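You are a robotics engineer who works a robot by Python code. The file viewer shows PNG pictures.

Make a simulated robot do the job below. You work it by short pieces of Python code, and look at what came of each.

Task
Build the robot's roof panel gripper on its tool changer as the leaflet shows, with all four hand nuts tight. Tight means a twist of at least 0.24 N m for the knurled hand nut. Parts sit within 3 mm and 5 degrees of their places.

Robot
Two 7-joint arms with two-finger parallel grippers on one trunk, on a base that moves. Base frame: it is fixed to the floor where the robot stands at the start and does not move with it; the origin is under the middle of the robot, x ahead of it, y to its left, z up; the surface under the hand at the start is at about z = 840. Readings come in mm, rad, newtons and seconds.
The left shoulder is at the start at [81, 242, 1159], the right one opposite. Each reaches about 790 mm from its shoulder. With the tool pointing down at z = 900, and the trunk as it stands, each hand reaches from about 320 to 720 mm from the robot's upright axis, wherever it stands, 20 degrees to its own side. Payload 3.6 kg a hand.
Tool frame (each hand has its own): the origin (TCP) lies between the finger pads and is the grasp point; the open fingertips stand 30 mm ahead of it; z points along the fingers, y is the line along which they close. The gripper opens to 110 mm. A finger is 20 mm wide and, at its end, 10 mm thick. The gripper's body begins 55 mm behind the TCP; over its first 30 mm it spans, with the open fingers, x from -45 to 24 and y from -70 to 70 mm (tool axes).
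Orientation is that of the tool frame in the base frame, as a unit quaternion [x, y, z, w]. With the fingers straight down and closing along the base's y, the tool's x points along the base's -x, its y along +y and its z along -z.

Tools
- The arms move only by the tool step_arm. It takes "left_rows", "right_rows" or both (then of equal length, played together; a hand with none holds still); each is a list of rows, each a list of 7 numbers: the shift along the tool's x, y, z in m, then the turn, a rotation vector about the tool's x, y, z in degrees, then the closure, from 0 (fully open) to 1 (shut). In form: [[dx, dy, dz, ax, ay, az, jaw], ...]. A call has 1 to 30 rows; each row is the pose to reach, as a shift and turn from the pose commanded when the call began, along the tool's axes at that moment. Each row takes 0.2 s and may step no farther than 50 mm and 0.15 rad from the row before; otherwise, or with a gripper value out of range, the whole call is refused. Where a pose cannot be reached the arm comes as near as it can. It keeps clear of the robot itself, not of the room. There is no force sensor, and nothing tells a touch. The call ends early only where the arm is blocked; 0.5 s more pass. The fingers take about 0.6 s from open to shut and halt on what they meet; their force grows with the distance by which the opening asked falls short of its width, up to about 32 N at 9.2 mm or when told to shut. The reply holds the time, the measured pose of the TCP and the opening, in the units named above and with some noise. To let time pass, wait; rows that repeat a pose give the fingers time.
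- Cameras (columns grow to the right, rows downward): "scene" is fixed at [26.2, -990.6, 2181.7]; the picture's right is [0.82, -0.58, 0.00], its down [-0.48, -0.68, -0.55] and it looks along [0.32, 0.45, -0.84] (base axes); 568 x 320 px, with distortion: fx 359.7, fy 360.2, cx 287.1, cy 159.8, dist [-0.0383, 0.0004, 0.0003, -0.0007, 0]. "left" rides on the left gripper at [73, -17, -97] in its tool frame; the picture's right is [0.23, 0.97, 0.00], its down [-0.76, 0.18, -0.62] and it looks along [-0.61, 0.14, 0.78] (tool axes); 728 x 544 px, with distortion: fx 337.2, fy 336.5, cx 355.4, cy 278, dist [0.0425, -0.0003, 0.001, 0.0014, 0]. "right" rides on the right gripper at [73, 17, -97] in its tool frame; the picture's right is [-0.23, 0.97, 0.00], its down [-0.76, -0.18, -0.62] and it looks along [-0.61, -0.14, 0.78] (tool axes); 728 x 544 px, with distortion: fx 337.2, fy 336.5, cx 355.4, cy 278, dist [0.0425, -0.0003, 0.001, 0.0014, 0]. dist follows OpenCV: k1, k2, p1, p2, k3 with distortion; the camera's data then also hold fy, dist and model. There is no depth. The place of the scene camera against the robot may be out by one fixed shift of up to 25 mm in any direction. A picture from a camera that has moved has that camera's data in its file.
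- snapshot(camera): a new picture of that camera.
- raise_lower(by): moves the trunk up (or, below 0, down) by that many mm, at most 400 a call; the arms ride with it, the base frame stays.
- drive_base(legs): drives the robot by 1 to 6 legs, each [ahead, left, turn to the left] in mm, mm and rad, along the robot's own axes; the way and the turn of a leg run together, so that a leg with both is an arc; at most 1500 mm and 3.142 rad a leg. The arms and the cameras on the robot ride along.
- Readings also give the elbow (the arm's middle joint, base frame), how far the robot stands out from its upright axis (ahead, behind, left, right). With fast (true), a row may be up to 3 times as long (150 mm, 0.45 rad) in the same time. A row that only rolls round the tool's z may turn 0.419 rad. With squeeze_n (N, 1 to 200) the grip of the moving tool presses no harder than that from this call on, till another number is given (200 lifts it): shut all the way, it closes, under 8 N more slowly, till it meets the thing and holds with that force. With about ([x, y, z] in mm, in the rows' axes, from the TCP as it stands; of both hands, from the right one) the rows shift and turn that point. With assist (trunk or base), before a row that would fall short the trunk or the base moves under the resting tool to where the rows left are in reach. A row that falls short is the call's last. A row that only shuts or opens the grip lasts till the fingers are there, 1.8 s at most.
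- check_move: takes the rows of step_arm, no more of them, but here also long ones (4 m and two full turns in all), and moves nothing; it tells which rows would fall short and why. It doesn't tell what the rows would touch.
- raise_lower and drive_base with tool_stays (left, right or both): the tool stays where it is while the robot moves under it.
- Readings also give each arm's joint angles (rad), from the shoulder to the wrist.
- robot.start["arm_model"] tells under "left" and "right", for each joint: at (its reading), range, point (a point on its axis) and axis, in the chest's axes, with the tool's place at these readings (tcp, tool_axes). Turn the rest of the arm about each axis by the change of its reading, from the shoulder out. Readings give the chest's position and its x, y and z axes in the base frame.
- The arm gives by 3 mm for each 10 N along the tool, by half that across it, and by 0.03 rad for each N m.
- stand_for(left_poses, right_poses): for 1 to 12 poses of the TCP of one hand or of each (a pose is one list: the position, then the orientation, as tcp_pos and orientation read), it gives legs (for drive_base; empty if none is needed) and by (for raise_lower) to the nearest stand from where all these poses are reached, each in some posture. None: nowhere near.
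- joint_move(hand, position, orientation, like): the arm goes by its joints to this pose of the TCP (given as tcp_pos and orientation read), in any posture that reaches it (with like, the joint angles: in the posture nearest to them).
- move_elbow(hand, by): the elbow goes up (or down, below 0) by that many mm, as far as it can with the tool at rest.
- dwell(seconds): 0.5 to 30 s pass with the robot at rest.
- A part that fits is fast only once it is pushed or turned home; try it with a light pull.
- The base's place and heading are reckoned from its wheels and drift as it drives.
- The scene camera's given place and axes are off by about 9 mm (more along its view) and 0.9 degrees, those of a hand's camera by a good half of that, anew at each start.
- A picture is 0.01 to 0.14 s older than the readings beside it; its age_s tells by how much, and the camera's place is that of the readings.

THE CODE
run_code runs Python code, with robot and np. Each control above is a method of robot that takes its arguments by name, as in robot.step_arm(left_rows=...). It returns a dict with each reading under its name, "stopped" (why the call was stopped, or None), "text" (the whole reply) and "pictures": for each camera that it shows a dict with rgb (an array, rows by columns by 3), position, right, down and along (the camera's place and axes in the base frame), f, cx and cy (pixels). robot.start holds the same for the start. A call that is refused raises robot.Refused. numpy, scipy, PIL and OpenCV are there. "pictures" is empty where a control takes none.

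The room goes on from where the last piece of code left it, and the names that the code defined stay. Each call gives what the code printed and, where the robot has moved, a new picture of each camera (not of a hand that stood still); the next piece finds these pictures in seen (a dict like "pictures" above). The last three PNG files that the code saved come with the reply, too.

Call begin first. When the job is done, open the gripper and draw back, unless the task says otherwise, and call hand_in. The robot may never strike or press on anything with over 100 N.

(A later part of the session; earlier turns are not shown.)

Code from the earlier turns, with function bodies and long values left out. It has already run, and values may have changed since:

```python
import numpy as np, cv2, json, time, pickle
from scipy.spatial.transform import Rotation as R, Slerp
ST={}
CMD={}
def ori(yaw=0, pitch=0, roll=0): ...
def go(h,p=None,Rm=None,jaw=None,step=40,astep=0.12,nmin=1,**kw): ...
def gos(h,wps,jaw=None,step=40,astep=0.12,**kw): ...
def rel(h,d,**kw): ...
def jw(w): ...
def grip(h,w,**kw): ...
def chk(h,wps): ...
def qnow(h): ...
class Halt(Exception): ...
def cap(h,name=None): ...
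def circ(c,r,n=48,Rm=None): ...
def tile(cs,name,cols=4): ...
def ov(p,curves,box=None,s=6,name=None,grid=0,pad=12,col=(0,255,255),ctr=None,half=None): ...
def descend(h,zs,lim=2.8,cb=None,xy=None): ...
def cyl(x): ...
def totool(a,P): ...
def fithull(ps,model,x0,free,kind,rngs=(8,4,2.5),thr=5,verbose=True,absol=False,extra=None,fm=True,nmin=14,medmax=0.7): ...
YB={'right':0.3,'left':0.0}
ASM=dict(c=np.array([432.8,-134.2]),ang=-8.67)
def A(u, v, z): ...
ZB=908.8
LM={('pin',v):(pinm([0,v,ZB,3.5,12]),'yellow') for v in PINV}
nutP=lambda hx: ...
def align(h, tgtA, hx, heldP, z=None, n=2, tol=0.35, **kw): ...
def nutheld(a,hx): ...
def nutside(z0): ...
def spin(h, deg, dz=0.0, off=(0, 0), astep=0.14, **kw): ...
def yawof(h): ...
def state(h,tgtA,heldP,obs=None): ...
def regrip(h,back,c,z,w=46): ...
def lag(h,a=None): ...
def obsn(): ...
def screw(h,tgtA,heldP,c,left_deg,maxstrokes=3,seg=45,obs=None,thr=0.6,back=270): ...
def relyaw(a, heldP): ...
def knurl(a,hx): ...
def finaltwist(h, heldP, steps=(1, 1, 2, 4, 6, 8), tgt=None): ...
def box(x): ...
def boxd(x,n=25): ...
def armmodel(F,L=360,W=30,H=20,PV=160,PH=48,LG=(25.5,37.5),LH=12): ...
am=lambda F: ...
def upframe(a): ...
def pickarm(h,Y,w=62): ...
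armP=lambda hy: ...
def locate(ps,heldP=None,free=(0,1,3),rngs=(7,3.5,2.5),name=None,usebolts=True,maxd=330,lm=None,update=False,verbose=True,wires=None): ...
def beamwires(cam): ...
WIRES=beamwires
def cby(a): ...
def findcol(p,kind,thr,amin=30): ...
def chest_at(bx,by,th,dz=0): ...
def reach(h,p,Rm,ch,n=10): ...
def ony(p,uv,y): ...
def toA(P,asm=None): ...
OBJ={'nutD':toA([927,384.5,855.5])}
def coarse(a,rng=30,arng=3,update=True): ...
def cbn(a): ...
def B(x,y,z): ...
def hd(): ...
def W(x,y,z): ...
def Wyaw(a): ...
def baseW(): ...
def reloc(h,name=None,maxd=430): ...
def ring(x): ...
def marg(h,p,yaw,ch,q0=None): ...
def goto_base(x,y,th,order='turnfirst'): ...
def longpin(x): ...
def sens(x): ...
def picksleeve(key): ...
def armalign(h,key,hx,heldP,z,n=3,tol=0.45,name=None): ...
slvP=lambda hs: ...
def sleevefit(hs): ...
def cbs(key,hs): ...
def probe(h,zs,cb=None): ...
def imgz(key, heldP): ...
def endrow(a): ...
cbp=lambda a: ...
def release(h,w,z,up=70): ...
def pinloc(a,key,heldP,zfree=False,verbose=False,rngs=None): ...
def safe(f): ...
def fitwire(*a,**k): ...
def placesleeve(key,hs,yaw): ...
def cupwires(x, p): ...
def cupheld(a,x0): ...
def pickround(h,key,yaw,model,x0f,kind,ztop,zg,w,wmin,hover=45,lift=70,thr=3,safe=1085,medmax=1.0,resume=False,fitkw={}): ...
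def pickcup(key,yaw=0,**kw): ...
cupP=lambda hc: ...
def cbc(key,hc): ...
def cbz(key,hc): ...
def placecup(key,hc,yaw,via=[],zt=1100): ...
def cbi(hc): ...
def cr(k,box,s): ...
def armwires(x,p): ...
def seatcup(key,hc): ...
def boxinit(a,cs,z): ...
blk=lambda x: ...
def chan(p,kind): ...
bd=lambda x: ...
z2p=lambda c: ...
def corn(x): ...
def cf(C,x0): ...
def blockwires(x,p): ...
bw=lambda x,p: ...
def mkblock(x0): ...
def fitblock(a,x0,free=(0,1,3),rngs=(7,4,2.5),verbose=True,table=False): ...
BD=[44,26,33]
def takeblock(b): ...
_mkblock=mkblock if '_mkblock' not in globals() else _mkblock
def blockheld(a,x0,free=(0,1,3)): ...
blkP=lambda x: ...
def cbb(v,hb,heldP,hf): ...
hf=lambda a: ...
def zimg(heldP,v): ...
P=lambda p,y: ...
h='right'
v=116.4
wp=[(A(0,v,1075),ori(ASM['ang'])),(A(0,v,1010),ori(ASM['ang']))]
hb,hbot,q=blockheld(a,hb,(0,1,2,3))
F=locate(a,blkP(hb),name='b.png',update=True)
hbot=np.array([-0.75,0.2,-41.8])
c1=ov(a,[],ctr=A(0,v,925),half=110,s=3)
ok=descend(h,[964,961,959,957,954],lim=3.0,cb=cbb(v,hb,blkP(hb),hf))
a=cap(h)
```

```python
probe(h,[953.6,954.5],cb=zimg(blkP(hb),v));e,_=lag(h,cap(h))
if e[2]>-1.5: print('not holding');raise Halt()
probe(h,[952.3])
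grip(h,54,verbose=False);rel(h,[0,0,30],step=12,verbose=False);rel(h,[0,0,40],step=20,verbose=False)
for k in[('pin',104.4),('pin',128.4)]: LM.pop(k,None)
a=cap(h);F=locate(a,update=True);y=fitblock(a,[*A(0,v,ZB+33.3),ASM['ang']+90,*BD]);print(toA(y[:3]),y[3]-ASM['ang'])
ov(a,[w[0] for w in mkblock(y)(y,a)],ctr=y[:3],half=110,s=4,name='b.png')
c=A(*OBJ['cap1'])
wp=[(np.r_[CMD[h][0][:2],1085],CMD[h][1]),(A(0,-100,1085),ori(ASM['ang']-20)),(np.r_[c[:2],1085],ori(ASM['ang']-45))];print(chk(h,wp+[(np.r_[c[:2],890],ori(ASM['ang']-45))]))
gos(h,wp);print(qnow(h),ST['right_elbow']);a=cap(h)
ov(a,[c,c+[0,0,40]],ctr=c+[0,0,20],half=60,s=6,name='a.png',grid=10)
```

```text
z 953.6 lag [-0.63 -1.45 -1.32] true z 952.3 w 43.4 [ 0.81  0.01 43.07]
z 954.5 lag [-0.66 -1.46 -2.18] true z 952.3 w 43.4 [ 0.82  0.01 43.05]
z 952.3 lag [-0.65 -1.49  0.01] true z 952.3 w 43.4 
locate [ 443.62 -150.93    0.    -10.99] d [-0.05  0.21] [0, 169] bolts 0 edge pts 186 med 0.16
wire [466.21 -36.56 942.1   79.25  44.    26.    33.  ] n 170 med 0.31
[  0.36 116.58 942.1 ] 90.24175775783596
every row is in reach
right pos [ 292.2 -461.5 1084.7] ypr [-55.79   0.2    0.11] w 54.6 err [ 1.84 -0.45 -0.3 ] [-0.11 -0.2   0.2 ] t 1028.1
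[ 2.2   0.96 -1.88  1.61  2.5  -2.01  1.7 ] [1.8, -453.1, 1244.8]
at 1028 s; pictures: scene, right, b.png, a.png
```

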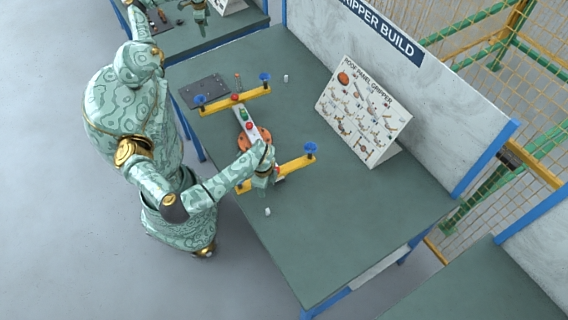

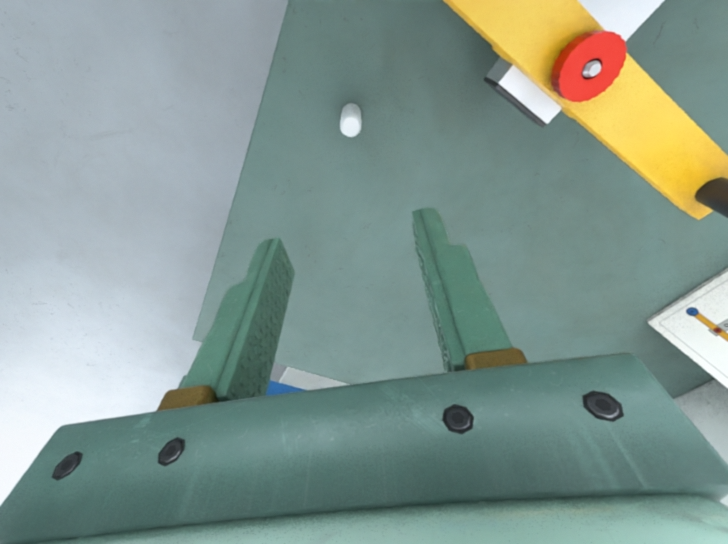

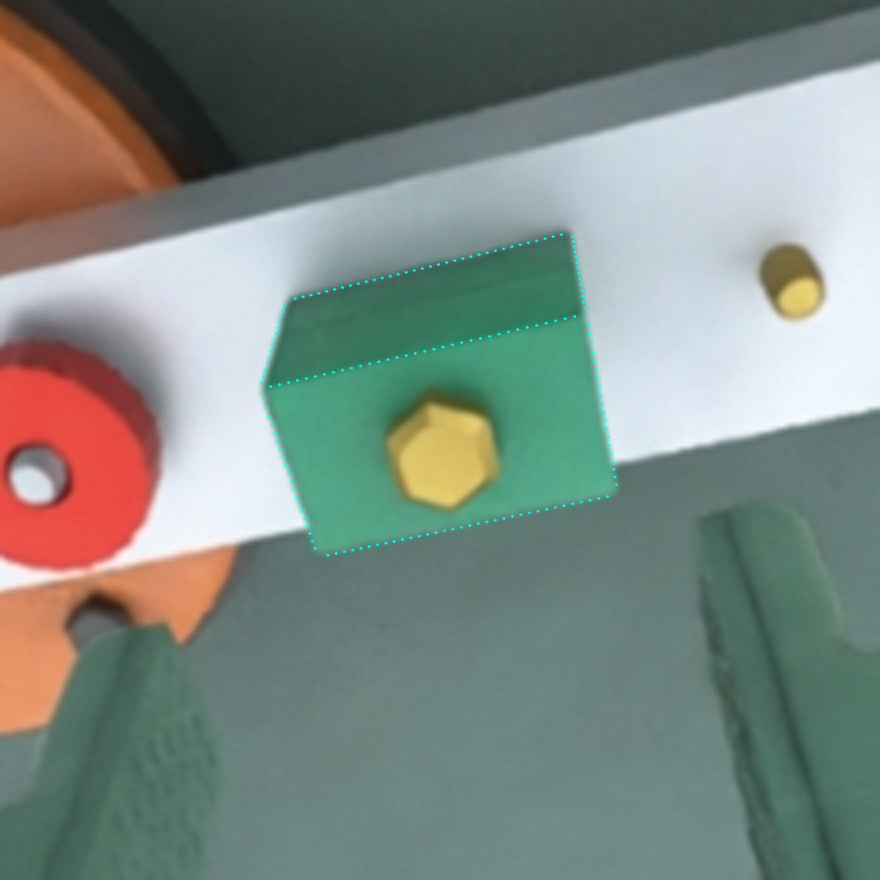

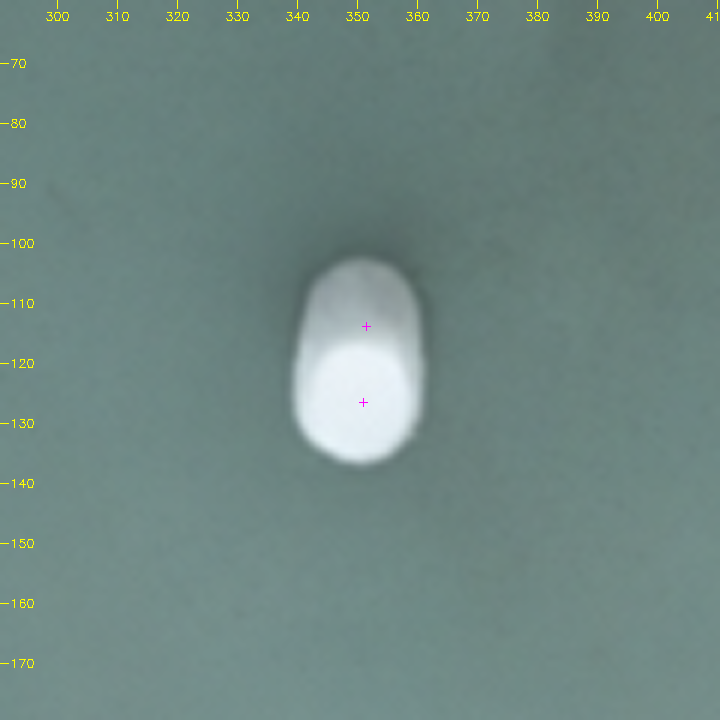

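```python
x=fithull([a],cyl,[c[0],c[1],839.5,9,40],[0,1,3],'R',thr=3,medmax=1.5);a0=a
yw=ASM['ang']+80
wp=[(np.r_[x[:2],1075],ori(yw)),(np.r_[x[:2],950],ori(yw))];print(chk(h,wp+[(np.r_[x[:2],885],ori(yw))]))
gos(h,wp,jaw=jw(40));print(qnow(h),ST['right_elbow']);a=cap(h)
x=fithull([a],cyl,x,[0,1,3,4],'R',thr=3,medmax=1.5);x2=fithull([a0,a],cyl,x,[0,1,3,4],'R',thr=3,medmax=1.5);print(totool(a,x[:3]))
ov(a,[cyl(x)],ctr=x[:3]+[0,0,20],half=60,s=6,name='a.png')
```

```text
fit [ 289.42 -460.72  839.5     8.63   40.  ] n [45] med 0.2
every row is in reach
right pos [ 288.1 -460.   949.6] ypr [68.9   0.06  0.09] w 40.1 err [-1.32  0.72 -0.4 ] [ 0.09  0.06 -0.1 ] t 1033.3
[ 1.5   1.01 -1.33  1.69  2.11 -1.99 -0.45] [0.6, -455.8, 1125.2]
fit [ 290.02 -461.9   839.5     8.99   36.93] n [75] med 0.11
fit [ 290.03 -461.77  839.5     9.03   36.49] n [45, 75] med 0.17
[  1.28  -2.09 110.11]
at 1033 s; pictures: scene, right, a.png
```

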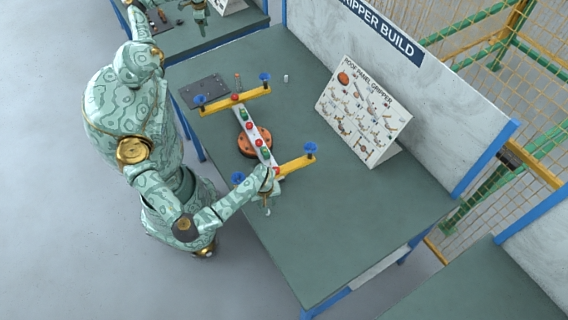

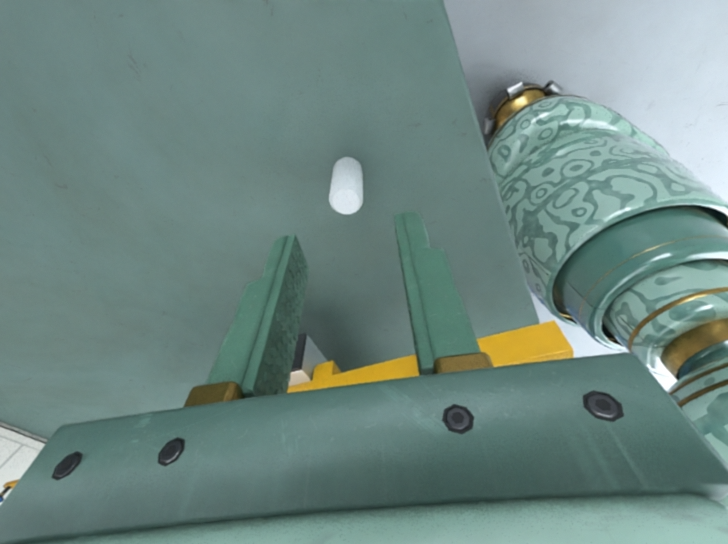

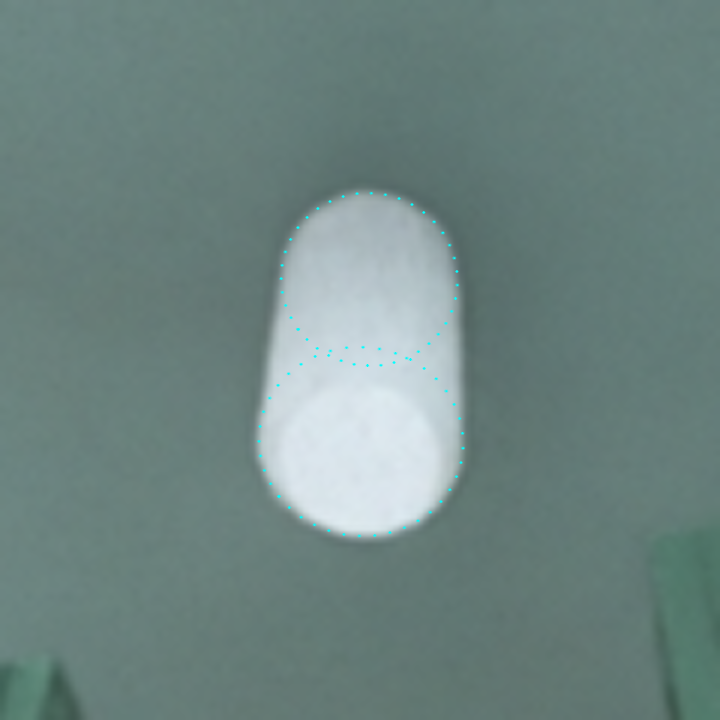

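```python
def capm(x): # bottom centre x,y,z ; tilts
    Q=R.from_euler('yx',[x[3],x[4]],degrees=True)
    return Q.apply(np.vstack([circ([0,0,0],9,40),circ([0,0,36],9,40),circ([0,0,39.3],7.2,40)]))+x[:3]
def takecap(h,x,zg=887.5):
    a=cap(h);x=fithull([a],capm,[x[0],x[1],839.5,0,0],[0,1],'R',thr=3,medmax=1.2);d=totool(a,x[:3])
    tgt=CMD[h][0]+CMD[h][1].apply([d[0],d[1]-YB[h],0])*0.7;tgt[2]=zg;go(h,tgt,step=12)
    for it in range(4):
        a=cap(h);x=fithull([a],capm,x,[0,1],'R',thr=3,medmax=1.2);d=totool(a,x[:3]);print('in tool',d);c1=ov(a,[capm(x)],ctr=x[:3]+[0,0,20],half=80,s=4)
        if abs(d[1])>5 or abs(d[0])>5: raise Halt()
        if (abs(d[1]-YB[h])<0.9 and abs(d[0])<1.8) or it==3: break
        rel(h,CMD[h][1].apply([d[0],d[1]-YB[h],0])*[.8,.8,0],verbose=False)
    grip(h,0)
    if ST[h+'_gripper_width']<13: raise Halt()
    rel(h,[0,0,20],step=7,verbose=False);rel(h,[0,0,30],step=25)
    a=cap(h);q=upframe(a);x0=np.array([-d[0],YB[h],-d[2],0,0])
    y=fithull([q],capm,x0,[0,1],'R',thr=3,medmax=2.5,rngs=(6,3,2.5),fm=False);y2=fithull([q],capm,y,[0,1,3,4],'R',thr=3,medmax=2.5,rngs=(3,2.5),fm=False)
    tile([c1,ov(q,[capm(y2)],ctr=y[:3]+[0,0,20],half=80,s=4)],'a.png',2);return y2
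hc=takecap(h,x)
```

```text
fit [ 290.18 -461.69  839.5     0.      0.  ] n [74] med 0.2
right pos [ 290.  -461.1  887.4] ypr [68.9   0.06  0.09] w 40.1 err [-0.77  0.9  -0.1 ] [ 0.09  0.06 -0.1 ] t 1035.0
fit [ 290.36 -461.54  839.5     0.      0.  ] n [98] med 0.38
in tool [ 0.36  0.   48.33]
right pos [ 290.3 -461.3  887.9] ypr [68.9   0.06  0.09] w 16.8 err [-0.47  0.7   0.4 ] [ 0.09  0.06 -0.1 ] t 1036.0
right pos [ 290.5 -463.2  938.6] ypr [68.65  0.19 -0.13] w 16.8 err [-0.27 -1.2   1.1 ] [ 0.13 -0.19 -0.36] t 1037.8
fit [ -0.55   0.36 -48.33   0.     0.  ] n [76] med 0.23
fit [ -0.73   0.4  -48.33   0.6    0.13] n [77] med 0.13
at 1038 s; pictures: scene, right, a.png
```

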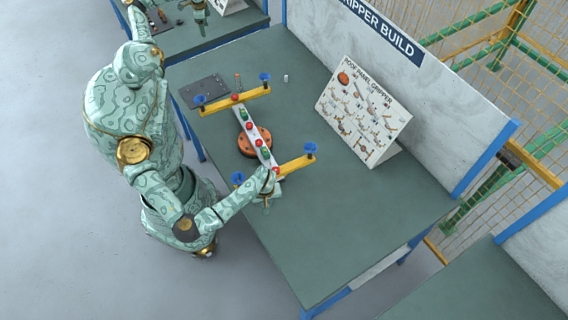

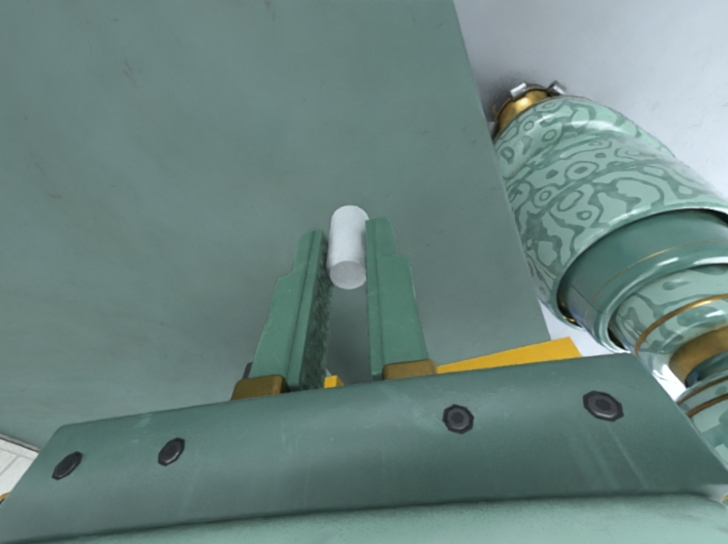

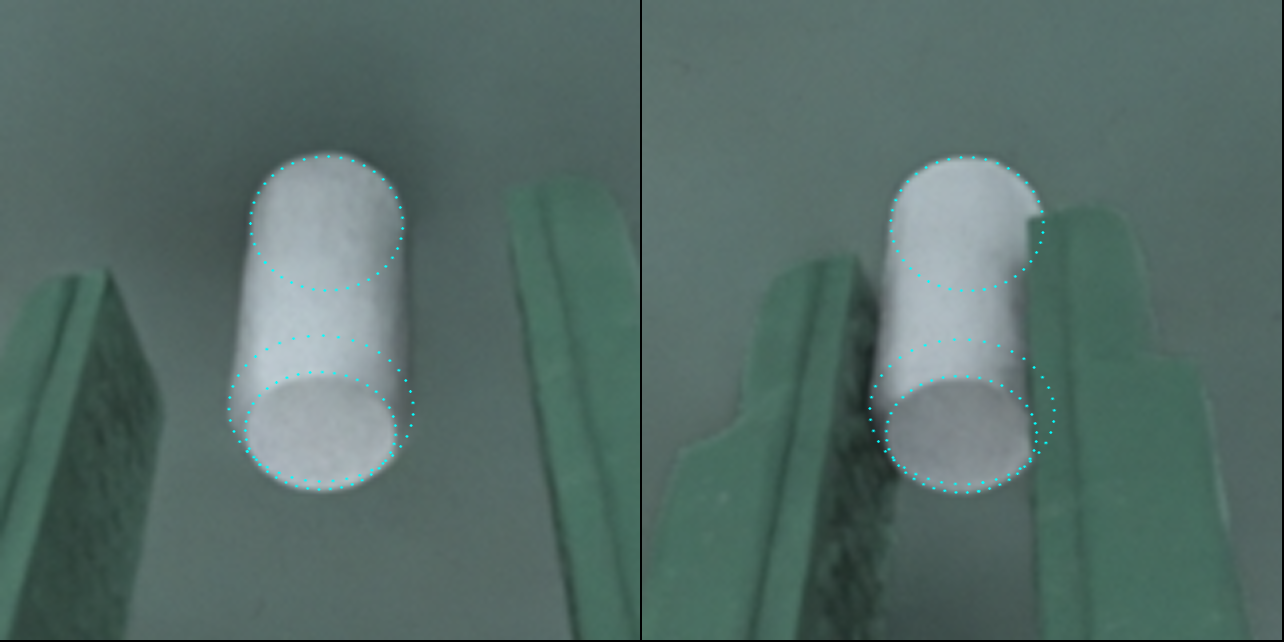

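```python
WIRES0=WIRES if 'WIRES0' not in globals() else WIRES0
def WIRES(cam):
    out=[]
    for P,Po,k in WIRES0(cam):
        # leave out beam edge points that lie behind a block
        keep=np.ones(len(P),bool)
        for vb in(116.4,-116.4):
            for z in np.arange(ZB+2,ZB+36,4):
                t=(z-P[:,2])/(cam[2]-P[:,2]);Q=P+(cam-P)*t[:,None];keep&=~((np.abs(Q[:,0])<15)&(np.abs(Q[:,1]-vb)<24))
        if keep.sum()>3: out.append((P[keep],Po[keep],k))
    for vb in(116.4,-116.4):
        xb=np.array([0,vb,ZB+33.3,90,*BD]);out+=[w for w in _mkblock(xb)(xb,{'position':cam}) if w[2]=='GR']
    return out
hc=np.array([-0.6,0.35,-48.33,0,0]);capP=lambda y: cyl([y[0],y[1],y[2],10.5,41])
v=-169
wp=[(np.r_[CMD[h][0][:2],1085],CMD[h][1]),(A(0,v,1085),ori(ASM['ang'])),(A(0,v,1005),ori(ASM['ang']))];print(chk(h,wp+[(A(0,v,945),ori(ASM['ang']))]))
gos(h,wp);print(qnow(h),ST['right_elbow'])
a=cap(h);F=locate(a,capP(hc),name='b.png',update=True);print(totool(a,F([0,v,ZB])))
F2=locate(a,capP(hc),lm={});print(totool(a,F2([0,v,ZB])))
```

```text
every row is in reach
right pos [ 413.2 -314.1 1004.2] ypr [-10.91  -0.02   0.23] w 16.8 err [ 1.81  2.73 -0.8 ] [ 0.23 -0.02  0.09] t 1041.9
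[ 1.94  0.53 -1.77  1.54  2.31 -1.79  1.18] [139.9, -408.6, 1216.2]
locate [ 443.39 -149.81    0.    -10.97] d [-0.23  1.11] [0, -169] bolts 0 edge pts 199 med 0.41
[ 0.83 -0.4  96.26]
locate [ 443.42 -149.88    0.    -10.97] d [ 0.03 -0.06] [] bolts 0 edge pts 199 med 0.35
[ 0.81 -0.46 96.26]
at 1042 s; pictures: scene, right, b.png
```

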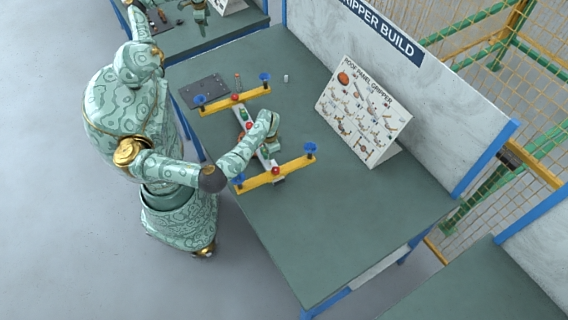

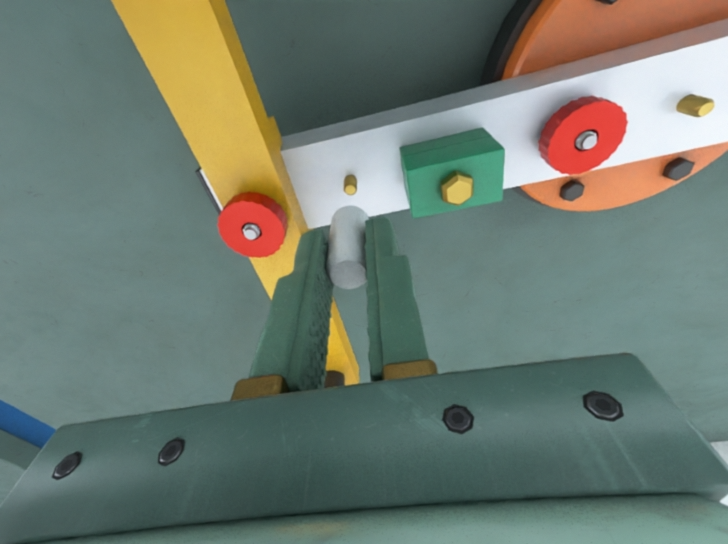

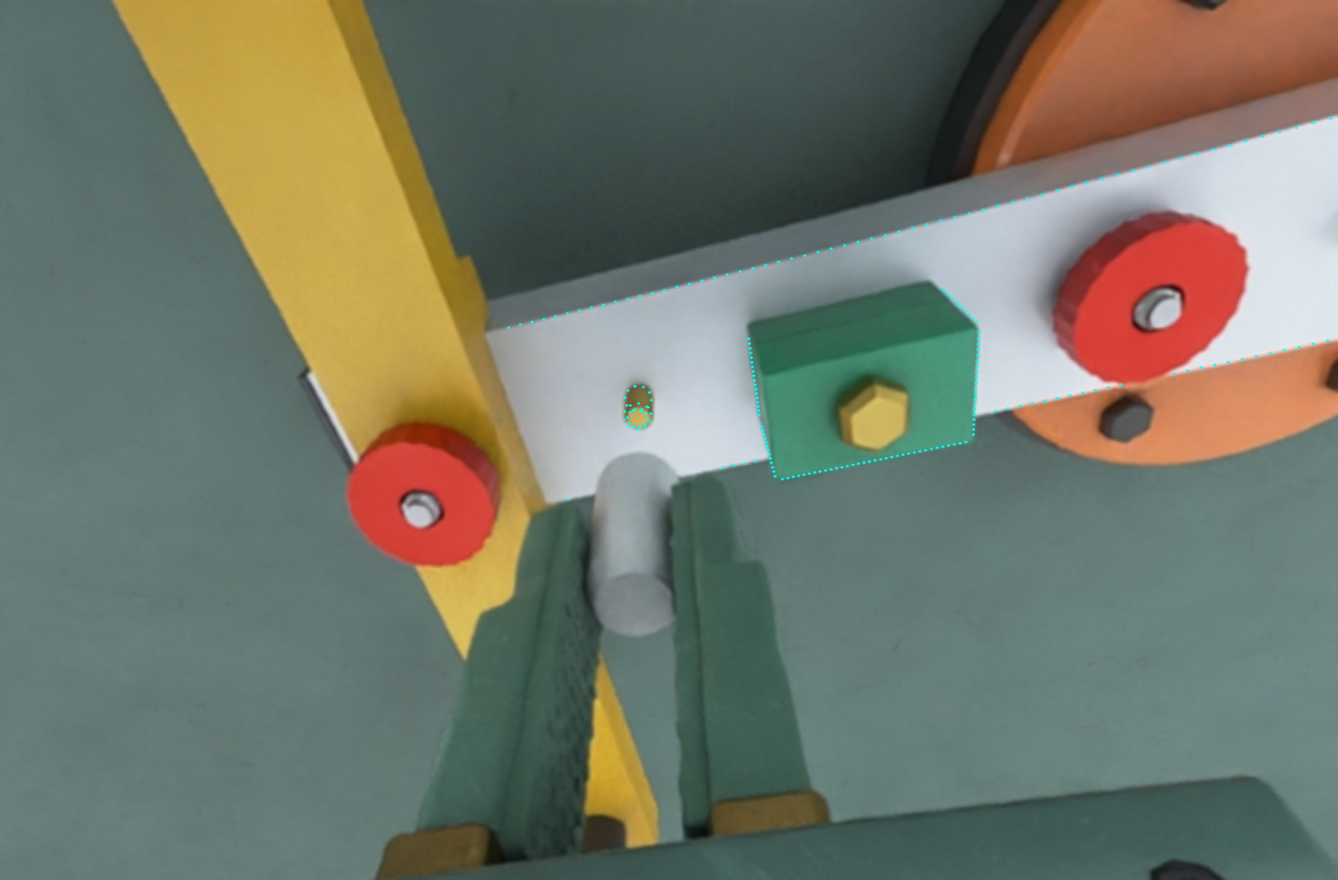

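```python
def seatcap(h,hc,v,P,ctr=30):
    dz=-hc[2]-48.3
    LM.pop(('pin',v),None)
    a,e=align(h,[0,v,ZB],hc,P,z=975+dz,n=4,tol=0.55)
    c1=ov(a,[],ctr=A(0,v,ZB+ctr),half=90,s=3.5)
    ok=descend(h,[z+dz for z in(971,968,966,964,961)],lim=3.0,cb=zimg(P,v))
    if ok: probe(h,[z+dz for z in(958,955,952.5,957.5,959)],cb=zimg(P,v))
    a=cap(h);tile([c1,ov(a,[],ctr=A(0,v,ZB+ctr),half=90,s=3.5)],'b.png',2)
PINLM={k:w for k,w in LM.items()}
seatcap(h,hc,v,capP(hc))
```

```text
locate [ 443.37 -149.88    0.    -10.95] d [-0.02 -0.07] [0] bolts 0 edge pts 201 med 0.37
  target in tool [ 0.8  -0.47 96.26] offset [ 0.2  -0.82]
  target in tool [-1.04  1.53 67.08] offset [-1.64  1.18]
  target in tool [ 0.78  0.15 66.3 ] offset [ 0.18 -0.2 ]
z 971.0 lag [-0.53 -0.19  0.09] [0.17 0.05 0.1 ] w 16.8 [ 0.38 -0.02 61.24]
z 968.0 lag [-0.82 -0.33  0.31] [0.26 0.04 0.06] w 16.8 [ 1.02 -0.08 58.52]
z 966.0 lag [ 0.43  0.37 -0.03] [0.24 0.14 0.09] w 16.8 [ 1.02 -0.46 56.32]
z 964.0 lag [-0.15  0.94  1.23] [0.25 0.13 0.09] w 16.8 [ 1.02 -0.39 54.94]
z 961.0 lag [-1.1  -0.04  0.59] [0.26 0.16 0.09] w 16.8 [ 1.12 -0.53 51.41]
z 958.0 lag [-1.24  0.06  1.  ] true z 959.0 w 16.8 [ 0.85 -0.51 48.25]
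z 955.0 lag [-1.27  0.08  4.02] true z 959.1 w 16.8 [ 0.81 -0.64 48.1 ]
z 952.5 lag [-1.31  0.1   6.51] true z 959.0 w 16.8 [ 0.8  -0.58 48.07]
z 957.5 lag [-1.25  0.07  1.52] true z 959.1 w 16.8 [ 0.8  -0.63 48.1 ]
z 959.0 lag [-1.2   0.09 -0.  ] true z 959.0 w 16.8 [ 0.81 -0.65 48.09]
at 1048 s; pictures: scene, right, b.png
```

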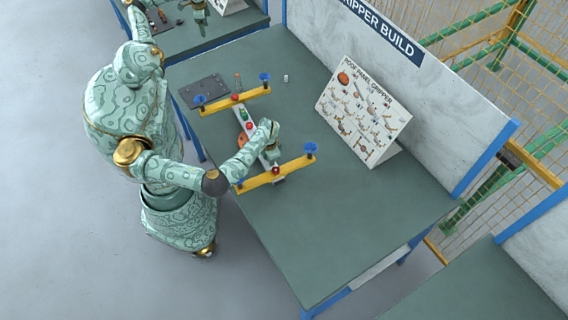

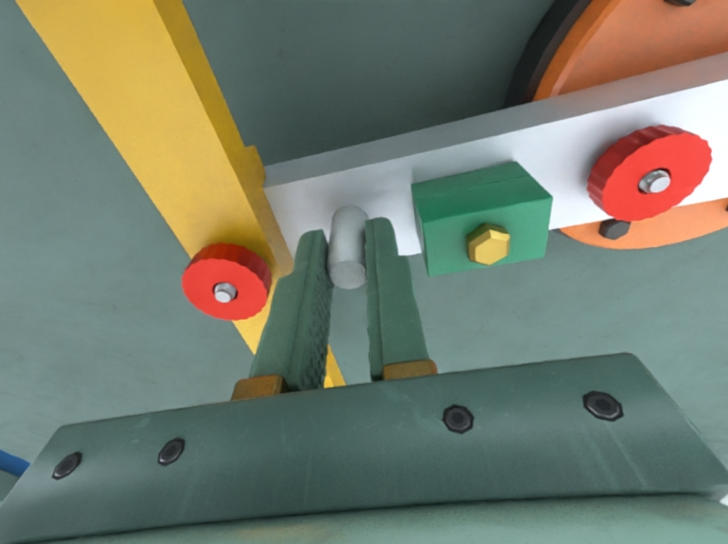

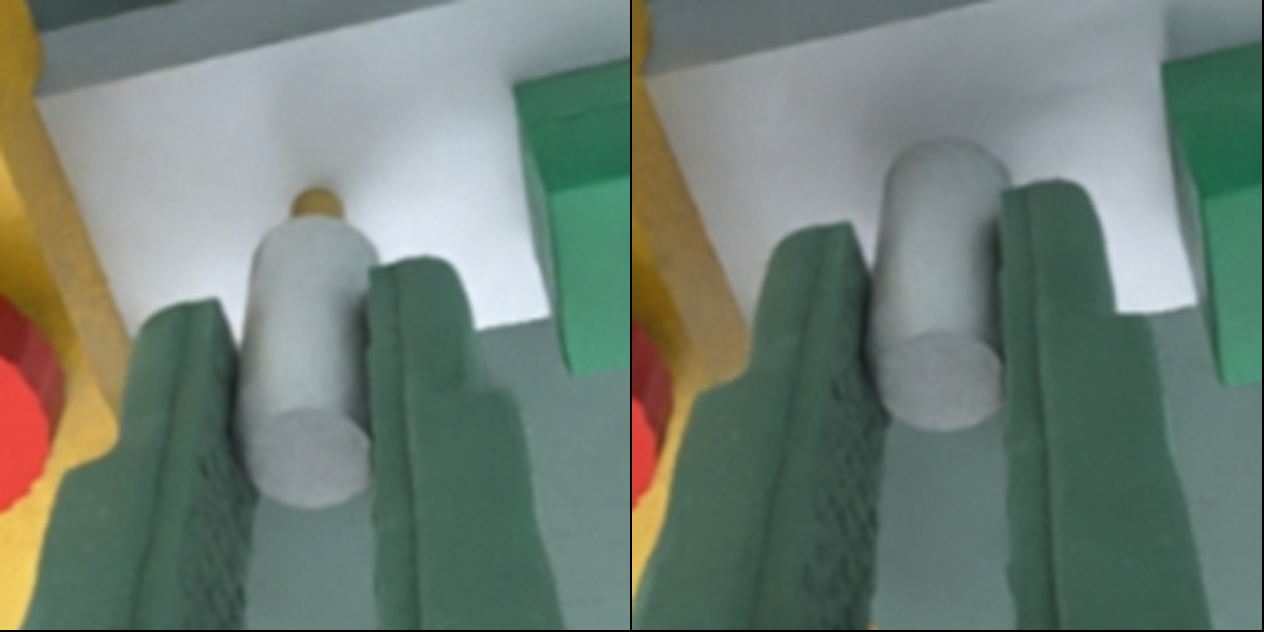

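```python
probe(h,[960.2,961],cb=zimg(capP(hc),v));e,_=lag(h,cap(h))
if e[2]>-1.3: print('not holding');raise Halt()
probe(h,[959.0])
grip(h,24,verbose=False);rel(h,[0,0,30],step=8,verbose=False);rel(h,[0,0,30],step=20,verbose=False)
a=cap(h);ov(a,[capm([*A(0,v,ZB),0,0])[::2]],ctr=A(0,v,ZB+20),half=90,s=4,name='b.png')
gos(h,[(np.r_[CMD[h][0][:2],1100],None),(A(-130,-400,1120),ori(ASM['ang']-25))],verbose=False)
h='left';c=A(*OBJ['cap2'])
wp=[(A(120,420,1090),ori(ASM['ang']-10)),(np.r_[c[:2],1060],ori(ASM['ang']+20)),(np.r_[c[:2],960],ori(ASM['ang']+20))];print(chk(h,wp+[(np.r_[c[:2],885],ori(ASM['ang']+20))]))
for yy in(40,60,80): print(yy,chk(h,[(A(120,420,1090),ori(ASM['ang']-10)),(np.r_[c[:2],1060],ori(ASM['ang']+yy)),(np.r_[c[:2],885],ori(ASM['ang']+yy))])[:200])
for yy in(-20,-60,-90): print(yy,chk(h,[(A(120,420,1090),ori(ASM['ang']-10)),(np.r_[c[:2],1060],ori(ASM['ang']+yy)),(np.r_[c[:2],885],ori(ASM['ang']+yy))])[:200])
```

```text
z 960.2 lag [-1.21  0.09 -1.18] true z 959.0 w 16.8 [ 0.8  -0.65 48.12]
z 961.0 lag [-1.21  0.09 -1.98] true z 959.0 w 16.8 [ 0.79 -0.64 48.13]
z 959.0 lag [-1.21  0.09  0.02] true z 959.0 w 16.8 
every row is in reach
40 every row is in reach
60 every row is in reach
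80 every row is in reach
-20 every row is in reach
-60 every row is in reach
-90 every row is in reach
at 1054 s; pictures: scene, right, b.png
```

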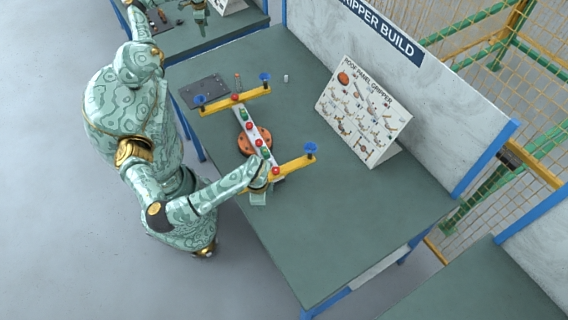

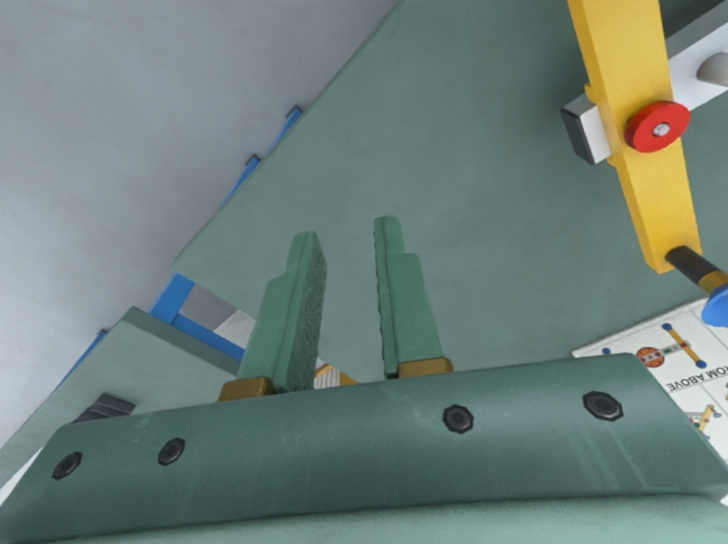

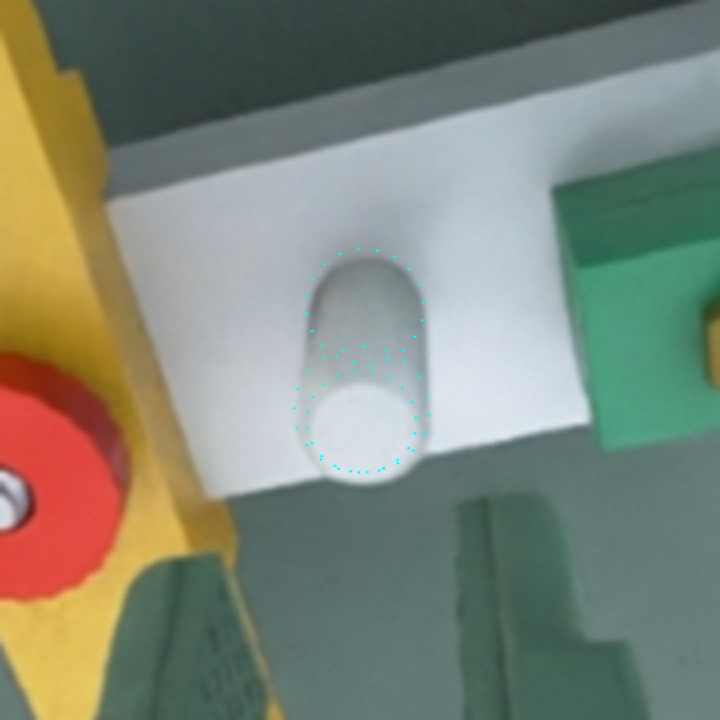

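```python
yw=ASM['ang']-40
gos(h,[(A(120,420,1090),ori(ASM['ang']-20)),(np.r_[c[:2],1060],ori(yw)),(np.r_[c[:2],975],ori(yw))],jaw=jw(40));print(qnow(h),ST['left_elbow'])
a=cap(h);ov(a,[capm([*c,0,0])[::2]],ctr=c+[0,0,20],half=60,s=6,name='a.png',grid=10)
x=fithull([a],capm,[*c,0,0],[0,1],'R',thr=3,medmax=1.5,rngs=(12,8,4,2.5));print(totool(a,x[:3]),x[:2]-c[:2])
```

```text
left pos [797.3  81.2 973.6] ypr [-51.08   0.     0.26] w 40.6 err [ 0.12  0.9  -1.4 ] [ 0.16 -0.2  -0.11] t 1057.8
[ 1.59  0.47 -0.95  0.54  1.76 -2.13  0.39] [537.1, 209.0, 1136.2]
fit [794.39  80.9  839.5    0.     0.  ] n [64] med 0.19
[  2.19  -2.07 134.7 ] [-2.8  0.6]
at 1058 s; pictures: scene, left, a.png
```

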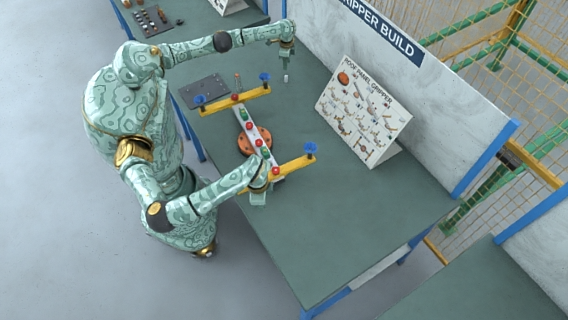

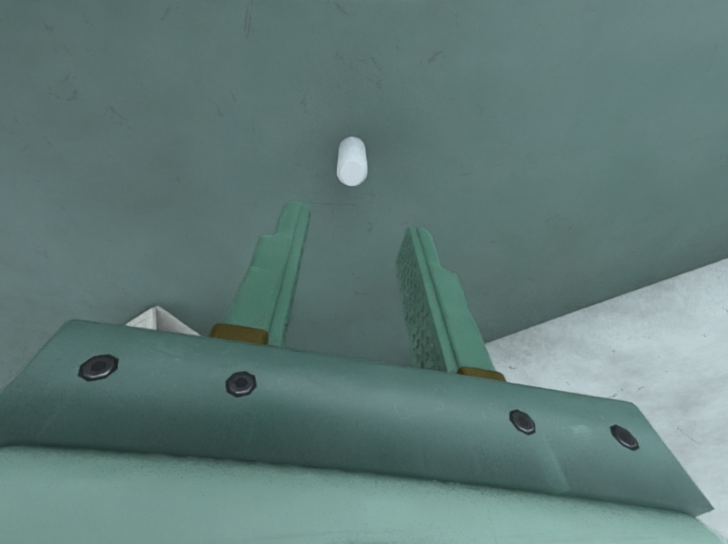

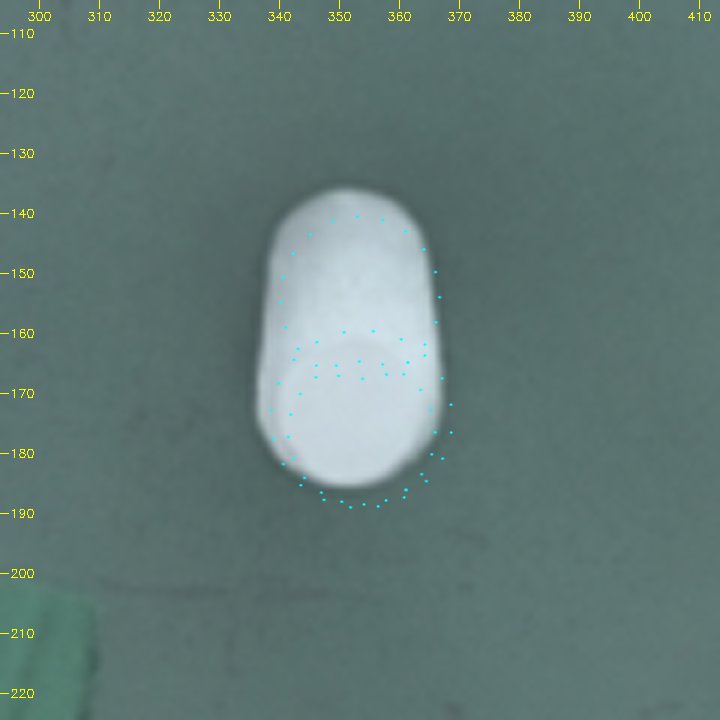

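```python
go(h,np.r_[x[:2],940],step=15,verbose=False);print(ST['left_elbow'])
hc=takecap(h,x);print(ST['left_elbow'])
v=169
wp=[(np.r_[CMD[h][0][:2],1085],CMD[h][1]),(A(0,v,1085),ori(ASM['ang'])),(A(0,v,1005),ori(ASM['ang']))];print(chk(h,wp+[(A(0,v,945),ori(ASM['ang']))]))
```

```text
[538.3, 210.0, 1118.8]
fit [793.86  80.47 839.5    0.     0.  ] n [76] med 0.21
left pos [794.1  80.4 886.2] ypr [-51.03  -0.     0.  ] w 40.6 err [ 0.68  0.31 -1.3 ] [ 0.    0.   -0.06] t 1060.1
fit [794.35  80.98 839.5    0.     0.  ] n [103] med 0.42
in tool [-0.17  1.07 47.26]
fit [794.61  81.35 839.5    0.     0.  ] n [104] med 0.39
in tool [ 0.17  1.22 47.38]
fit [793.78  80.59 839.5    0.     0.  ] n [102] med 0.46
in tool [ 0.1  -0.67 47.95]
left pos [794.9  80.6 887. ] ypr [-51.08  -0.     0.  ] w 16.4 err [ 0.06 -0.64 -0.5 ] [ 0.    0.   -0.11] t 1062.0
left pos [795.6  82.4 937.5] ypr [-51.08  -0.     0.  ] w 16.4 err [0.76 1.16 0.  ] [ 0.    0.   -0.11] t 1064.0
fit [  0.7   -0.01 -47.95   0.     0.  ] n [75] med 0.49
fit [  0.41   0.06 -47.95   1.47   0.15] n [75] med 0.17
[536.7, 212.0, 1115.6]
every row is in reach
at 1064 s; pictures: scene, left, a.png
```

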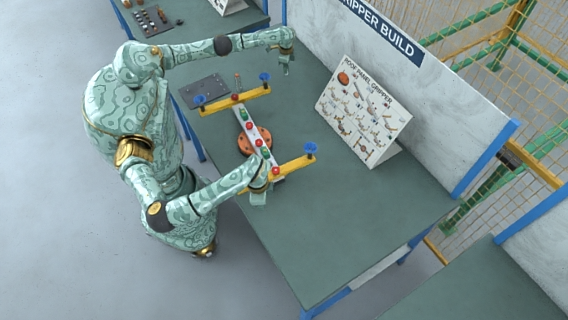

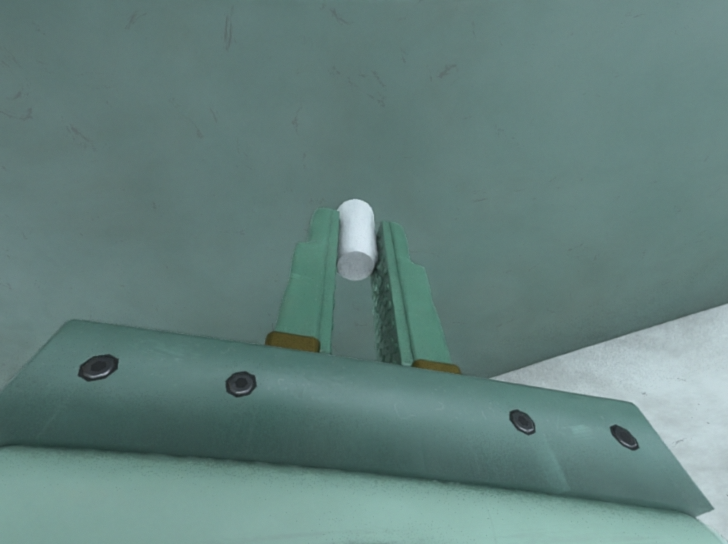

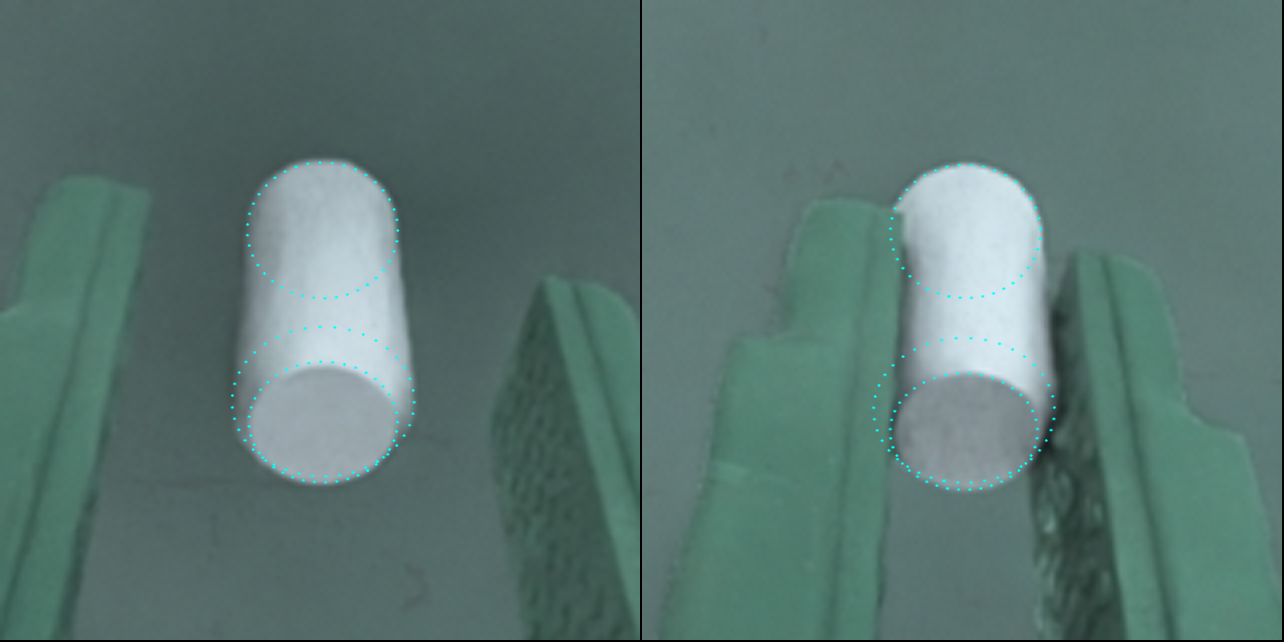

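```python
hc=np.array([0.55,0.03,-47.95,0,0])
gos(h,wp);print(qnow(h),ST['left_elbow'])
a=cap(h);F=locate(a,capP(hc),name='a.png',update=True);d1=totool(a,F([0,v,ZB]));print(d1)
F2=locate(a,capP(hc),lm={});d2=totool(a,F2([0,v,ZB]));print(d2)
if np.linalg.norm(d1-d2)>0.6 or np.linalg.norm(d1[:2])>6: raise Halt()
seatcap(h,hc,v,capP(hc))
```

```text
left pos [ 476.3   17.9 1004.2] ypr [-11.02   0.1    0.13] w 16.4 err [ 0.75  1.8  -0.8 ] [ 0.1  -0.13 -0.05] t 1067.7
[ 1.76  0.77 -1.49  2.11  2.31 -2.02  2.38] [540.2, 299.6, 1169.7]
locate [ 444.3  -152.09    0.    -10.98] d [ 0.9  -2.28] [169] bolts 0 edge pts 204 med 0.44
[-1.31 -3.62 96.07]
locate [ 444.26 -152.06    0.    -11.04] d [-0.04  0.03] [] bolts 0 edge pts 204 med 0.47
[-1.46 -3.6  96.07]
locate [ 444.25 -152.07    0.    -11.06] d [-0.04  0.02] [] bolts 0 edge pts 211 med 0.43
  target in tool [-1.5  -3.61 96.07] offset [-0.95 -3.64]
  target in tool [-0.6   0.28 66.03] offset [-0.05  0.25]
z 970.6 lag [0.89 0.69 0.1 ] [ 0.05 -0.04 -0.02] w 16.4 [ 0.68  2.14 59.91]
z 967.6 lag [0.69 0.42 0.79] [ 0.03 -0.11 -0.01] w 16.4 [ 0.67  1.92 57.1 ]
z 965.6 lag [0.49 0.74 1.27] [ 0.13 -0.01 -0.06] w 16.4 [ 0.63  1.64 56.25]
z 963.6 lag [0.14 1.44 0.51] [ 0.16 -0.05 -0.02] w 16.4 [ 0.13  1.14 53.38]
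z 960.6 lag [0.36 1.34 1.24] [0.11 0.03 0.01] w 16.4 [ 0.24  1.14 50.73]
z 957.6 lag [-0.12  1.43 -0.07] true z 957.6 w 16.4 [ 0.07  1.27 47.36]
z 954.6 lag [-0.64  2.22  2.04] true z 956.7 w 16.4 [-0.07  0.87 45.98]
z 952.1 lag [-0.64  2.2   4.49] true z 956.6 w 16.4 [-0.02  0.91 45.92]
z 957.1 lag [-0.57  2.2  -0.48] true z 956.7 w 16.4 [-0.    0.94 45.85]
z 958.6 lag [-0.57  2.19 -1.93] true z 956.7 w 16.4 [-0.02  0.94 45.86]
at 1074 s; pictures: scene, left, a.png, b.png
```

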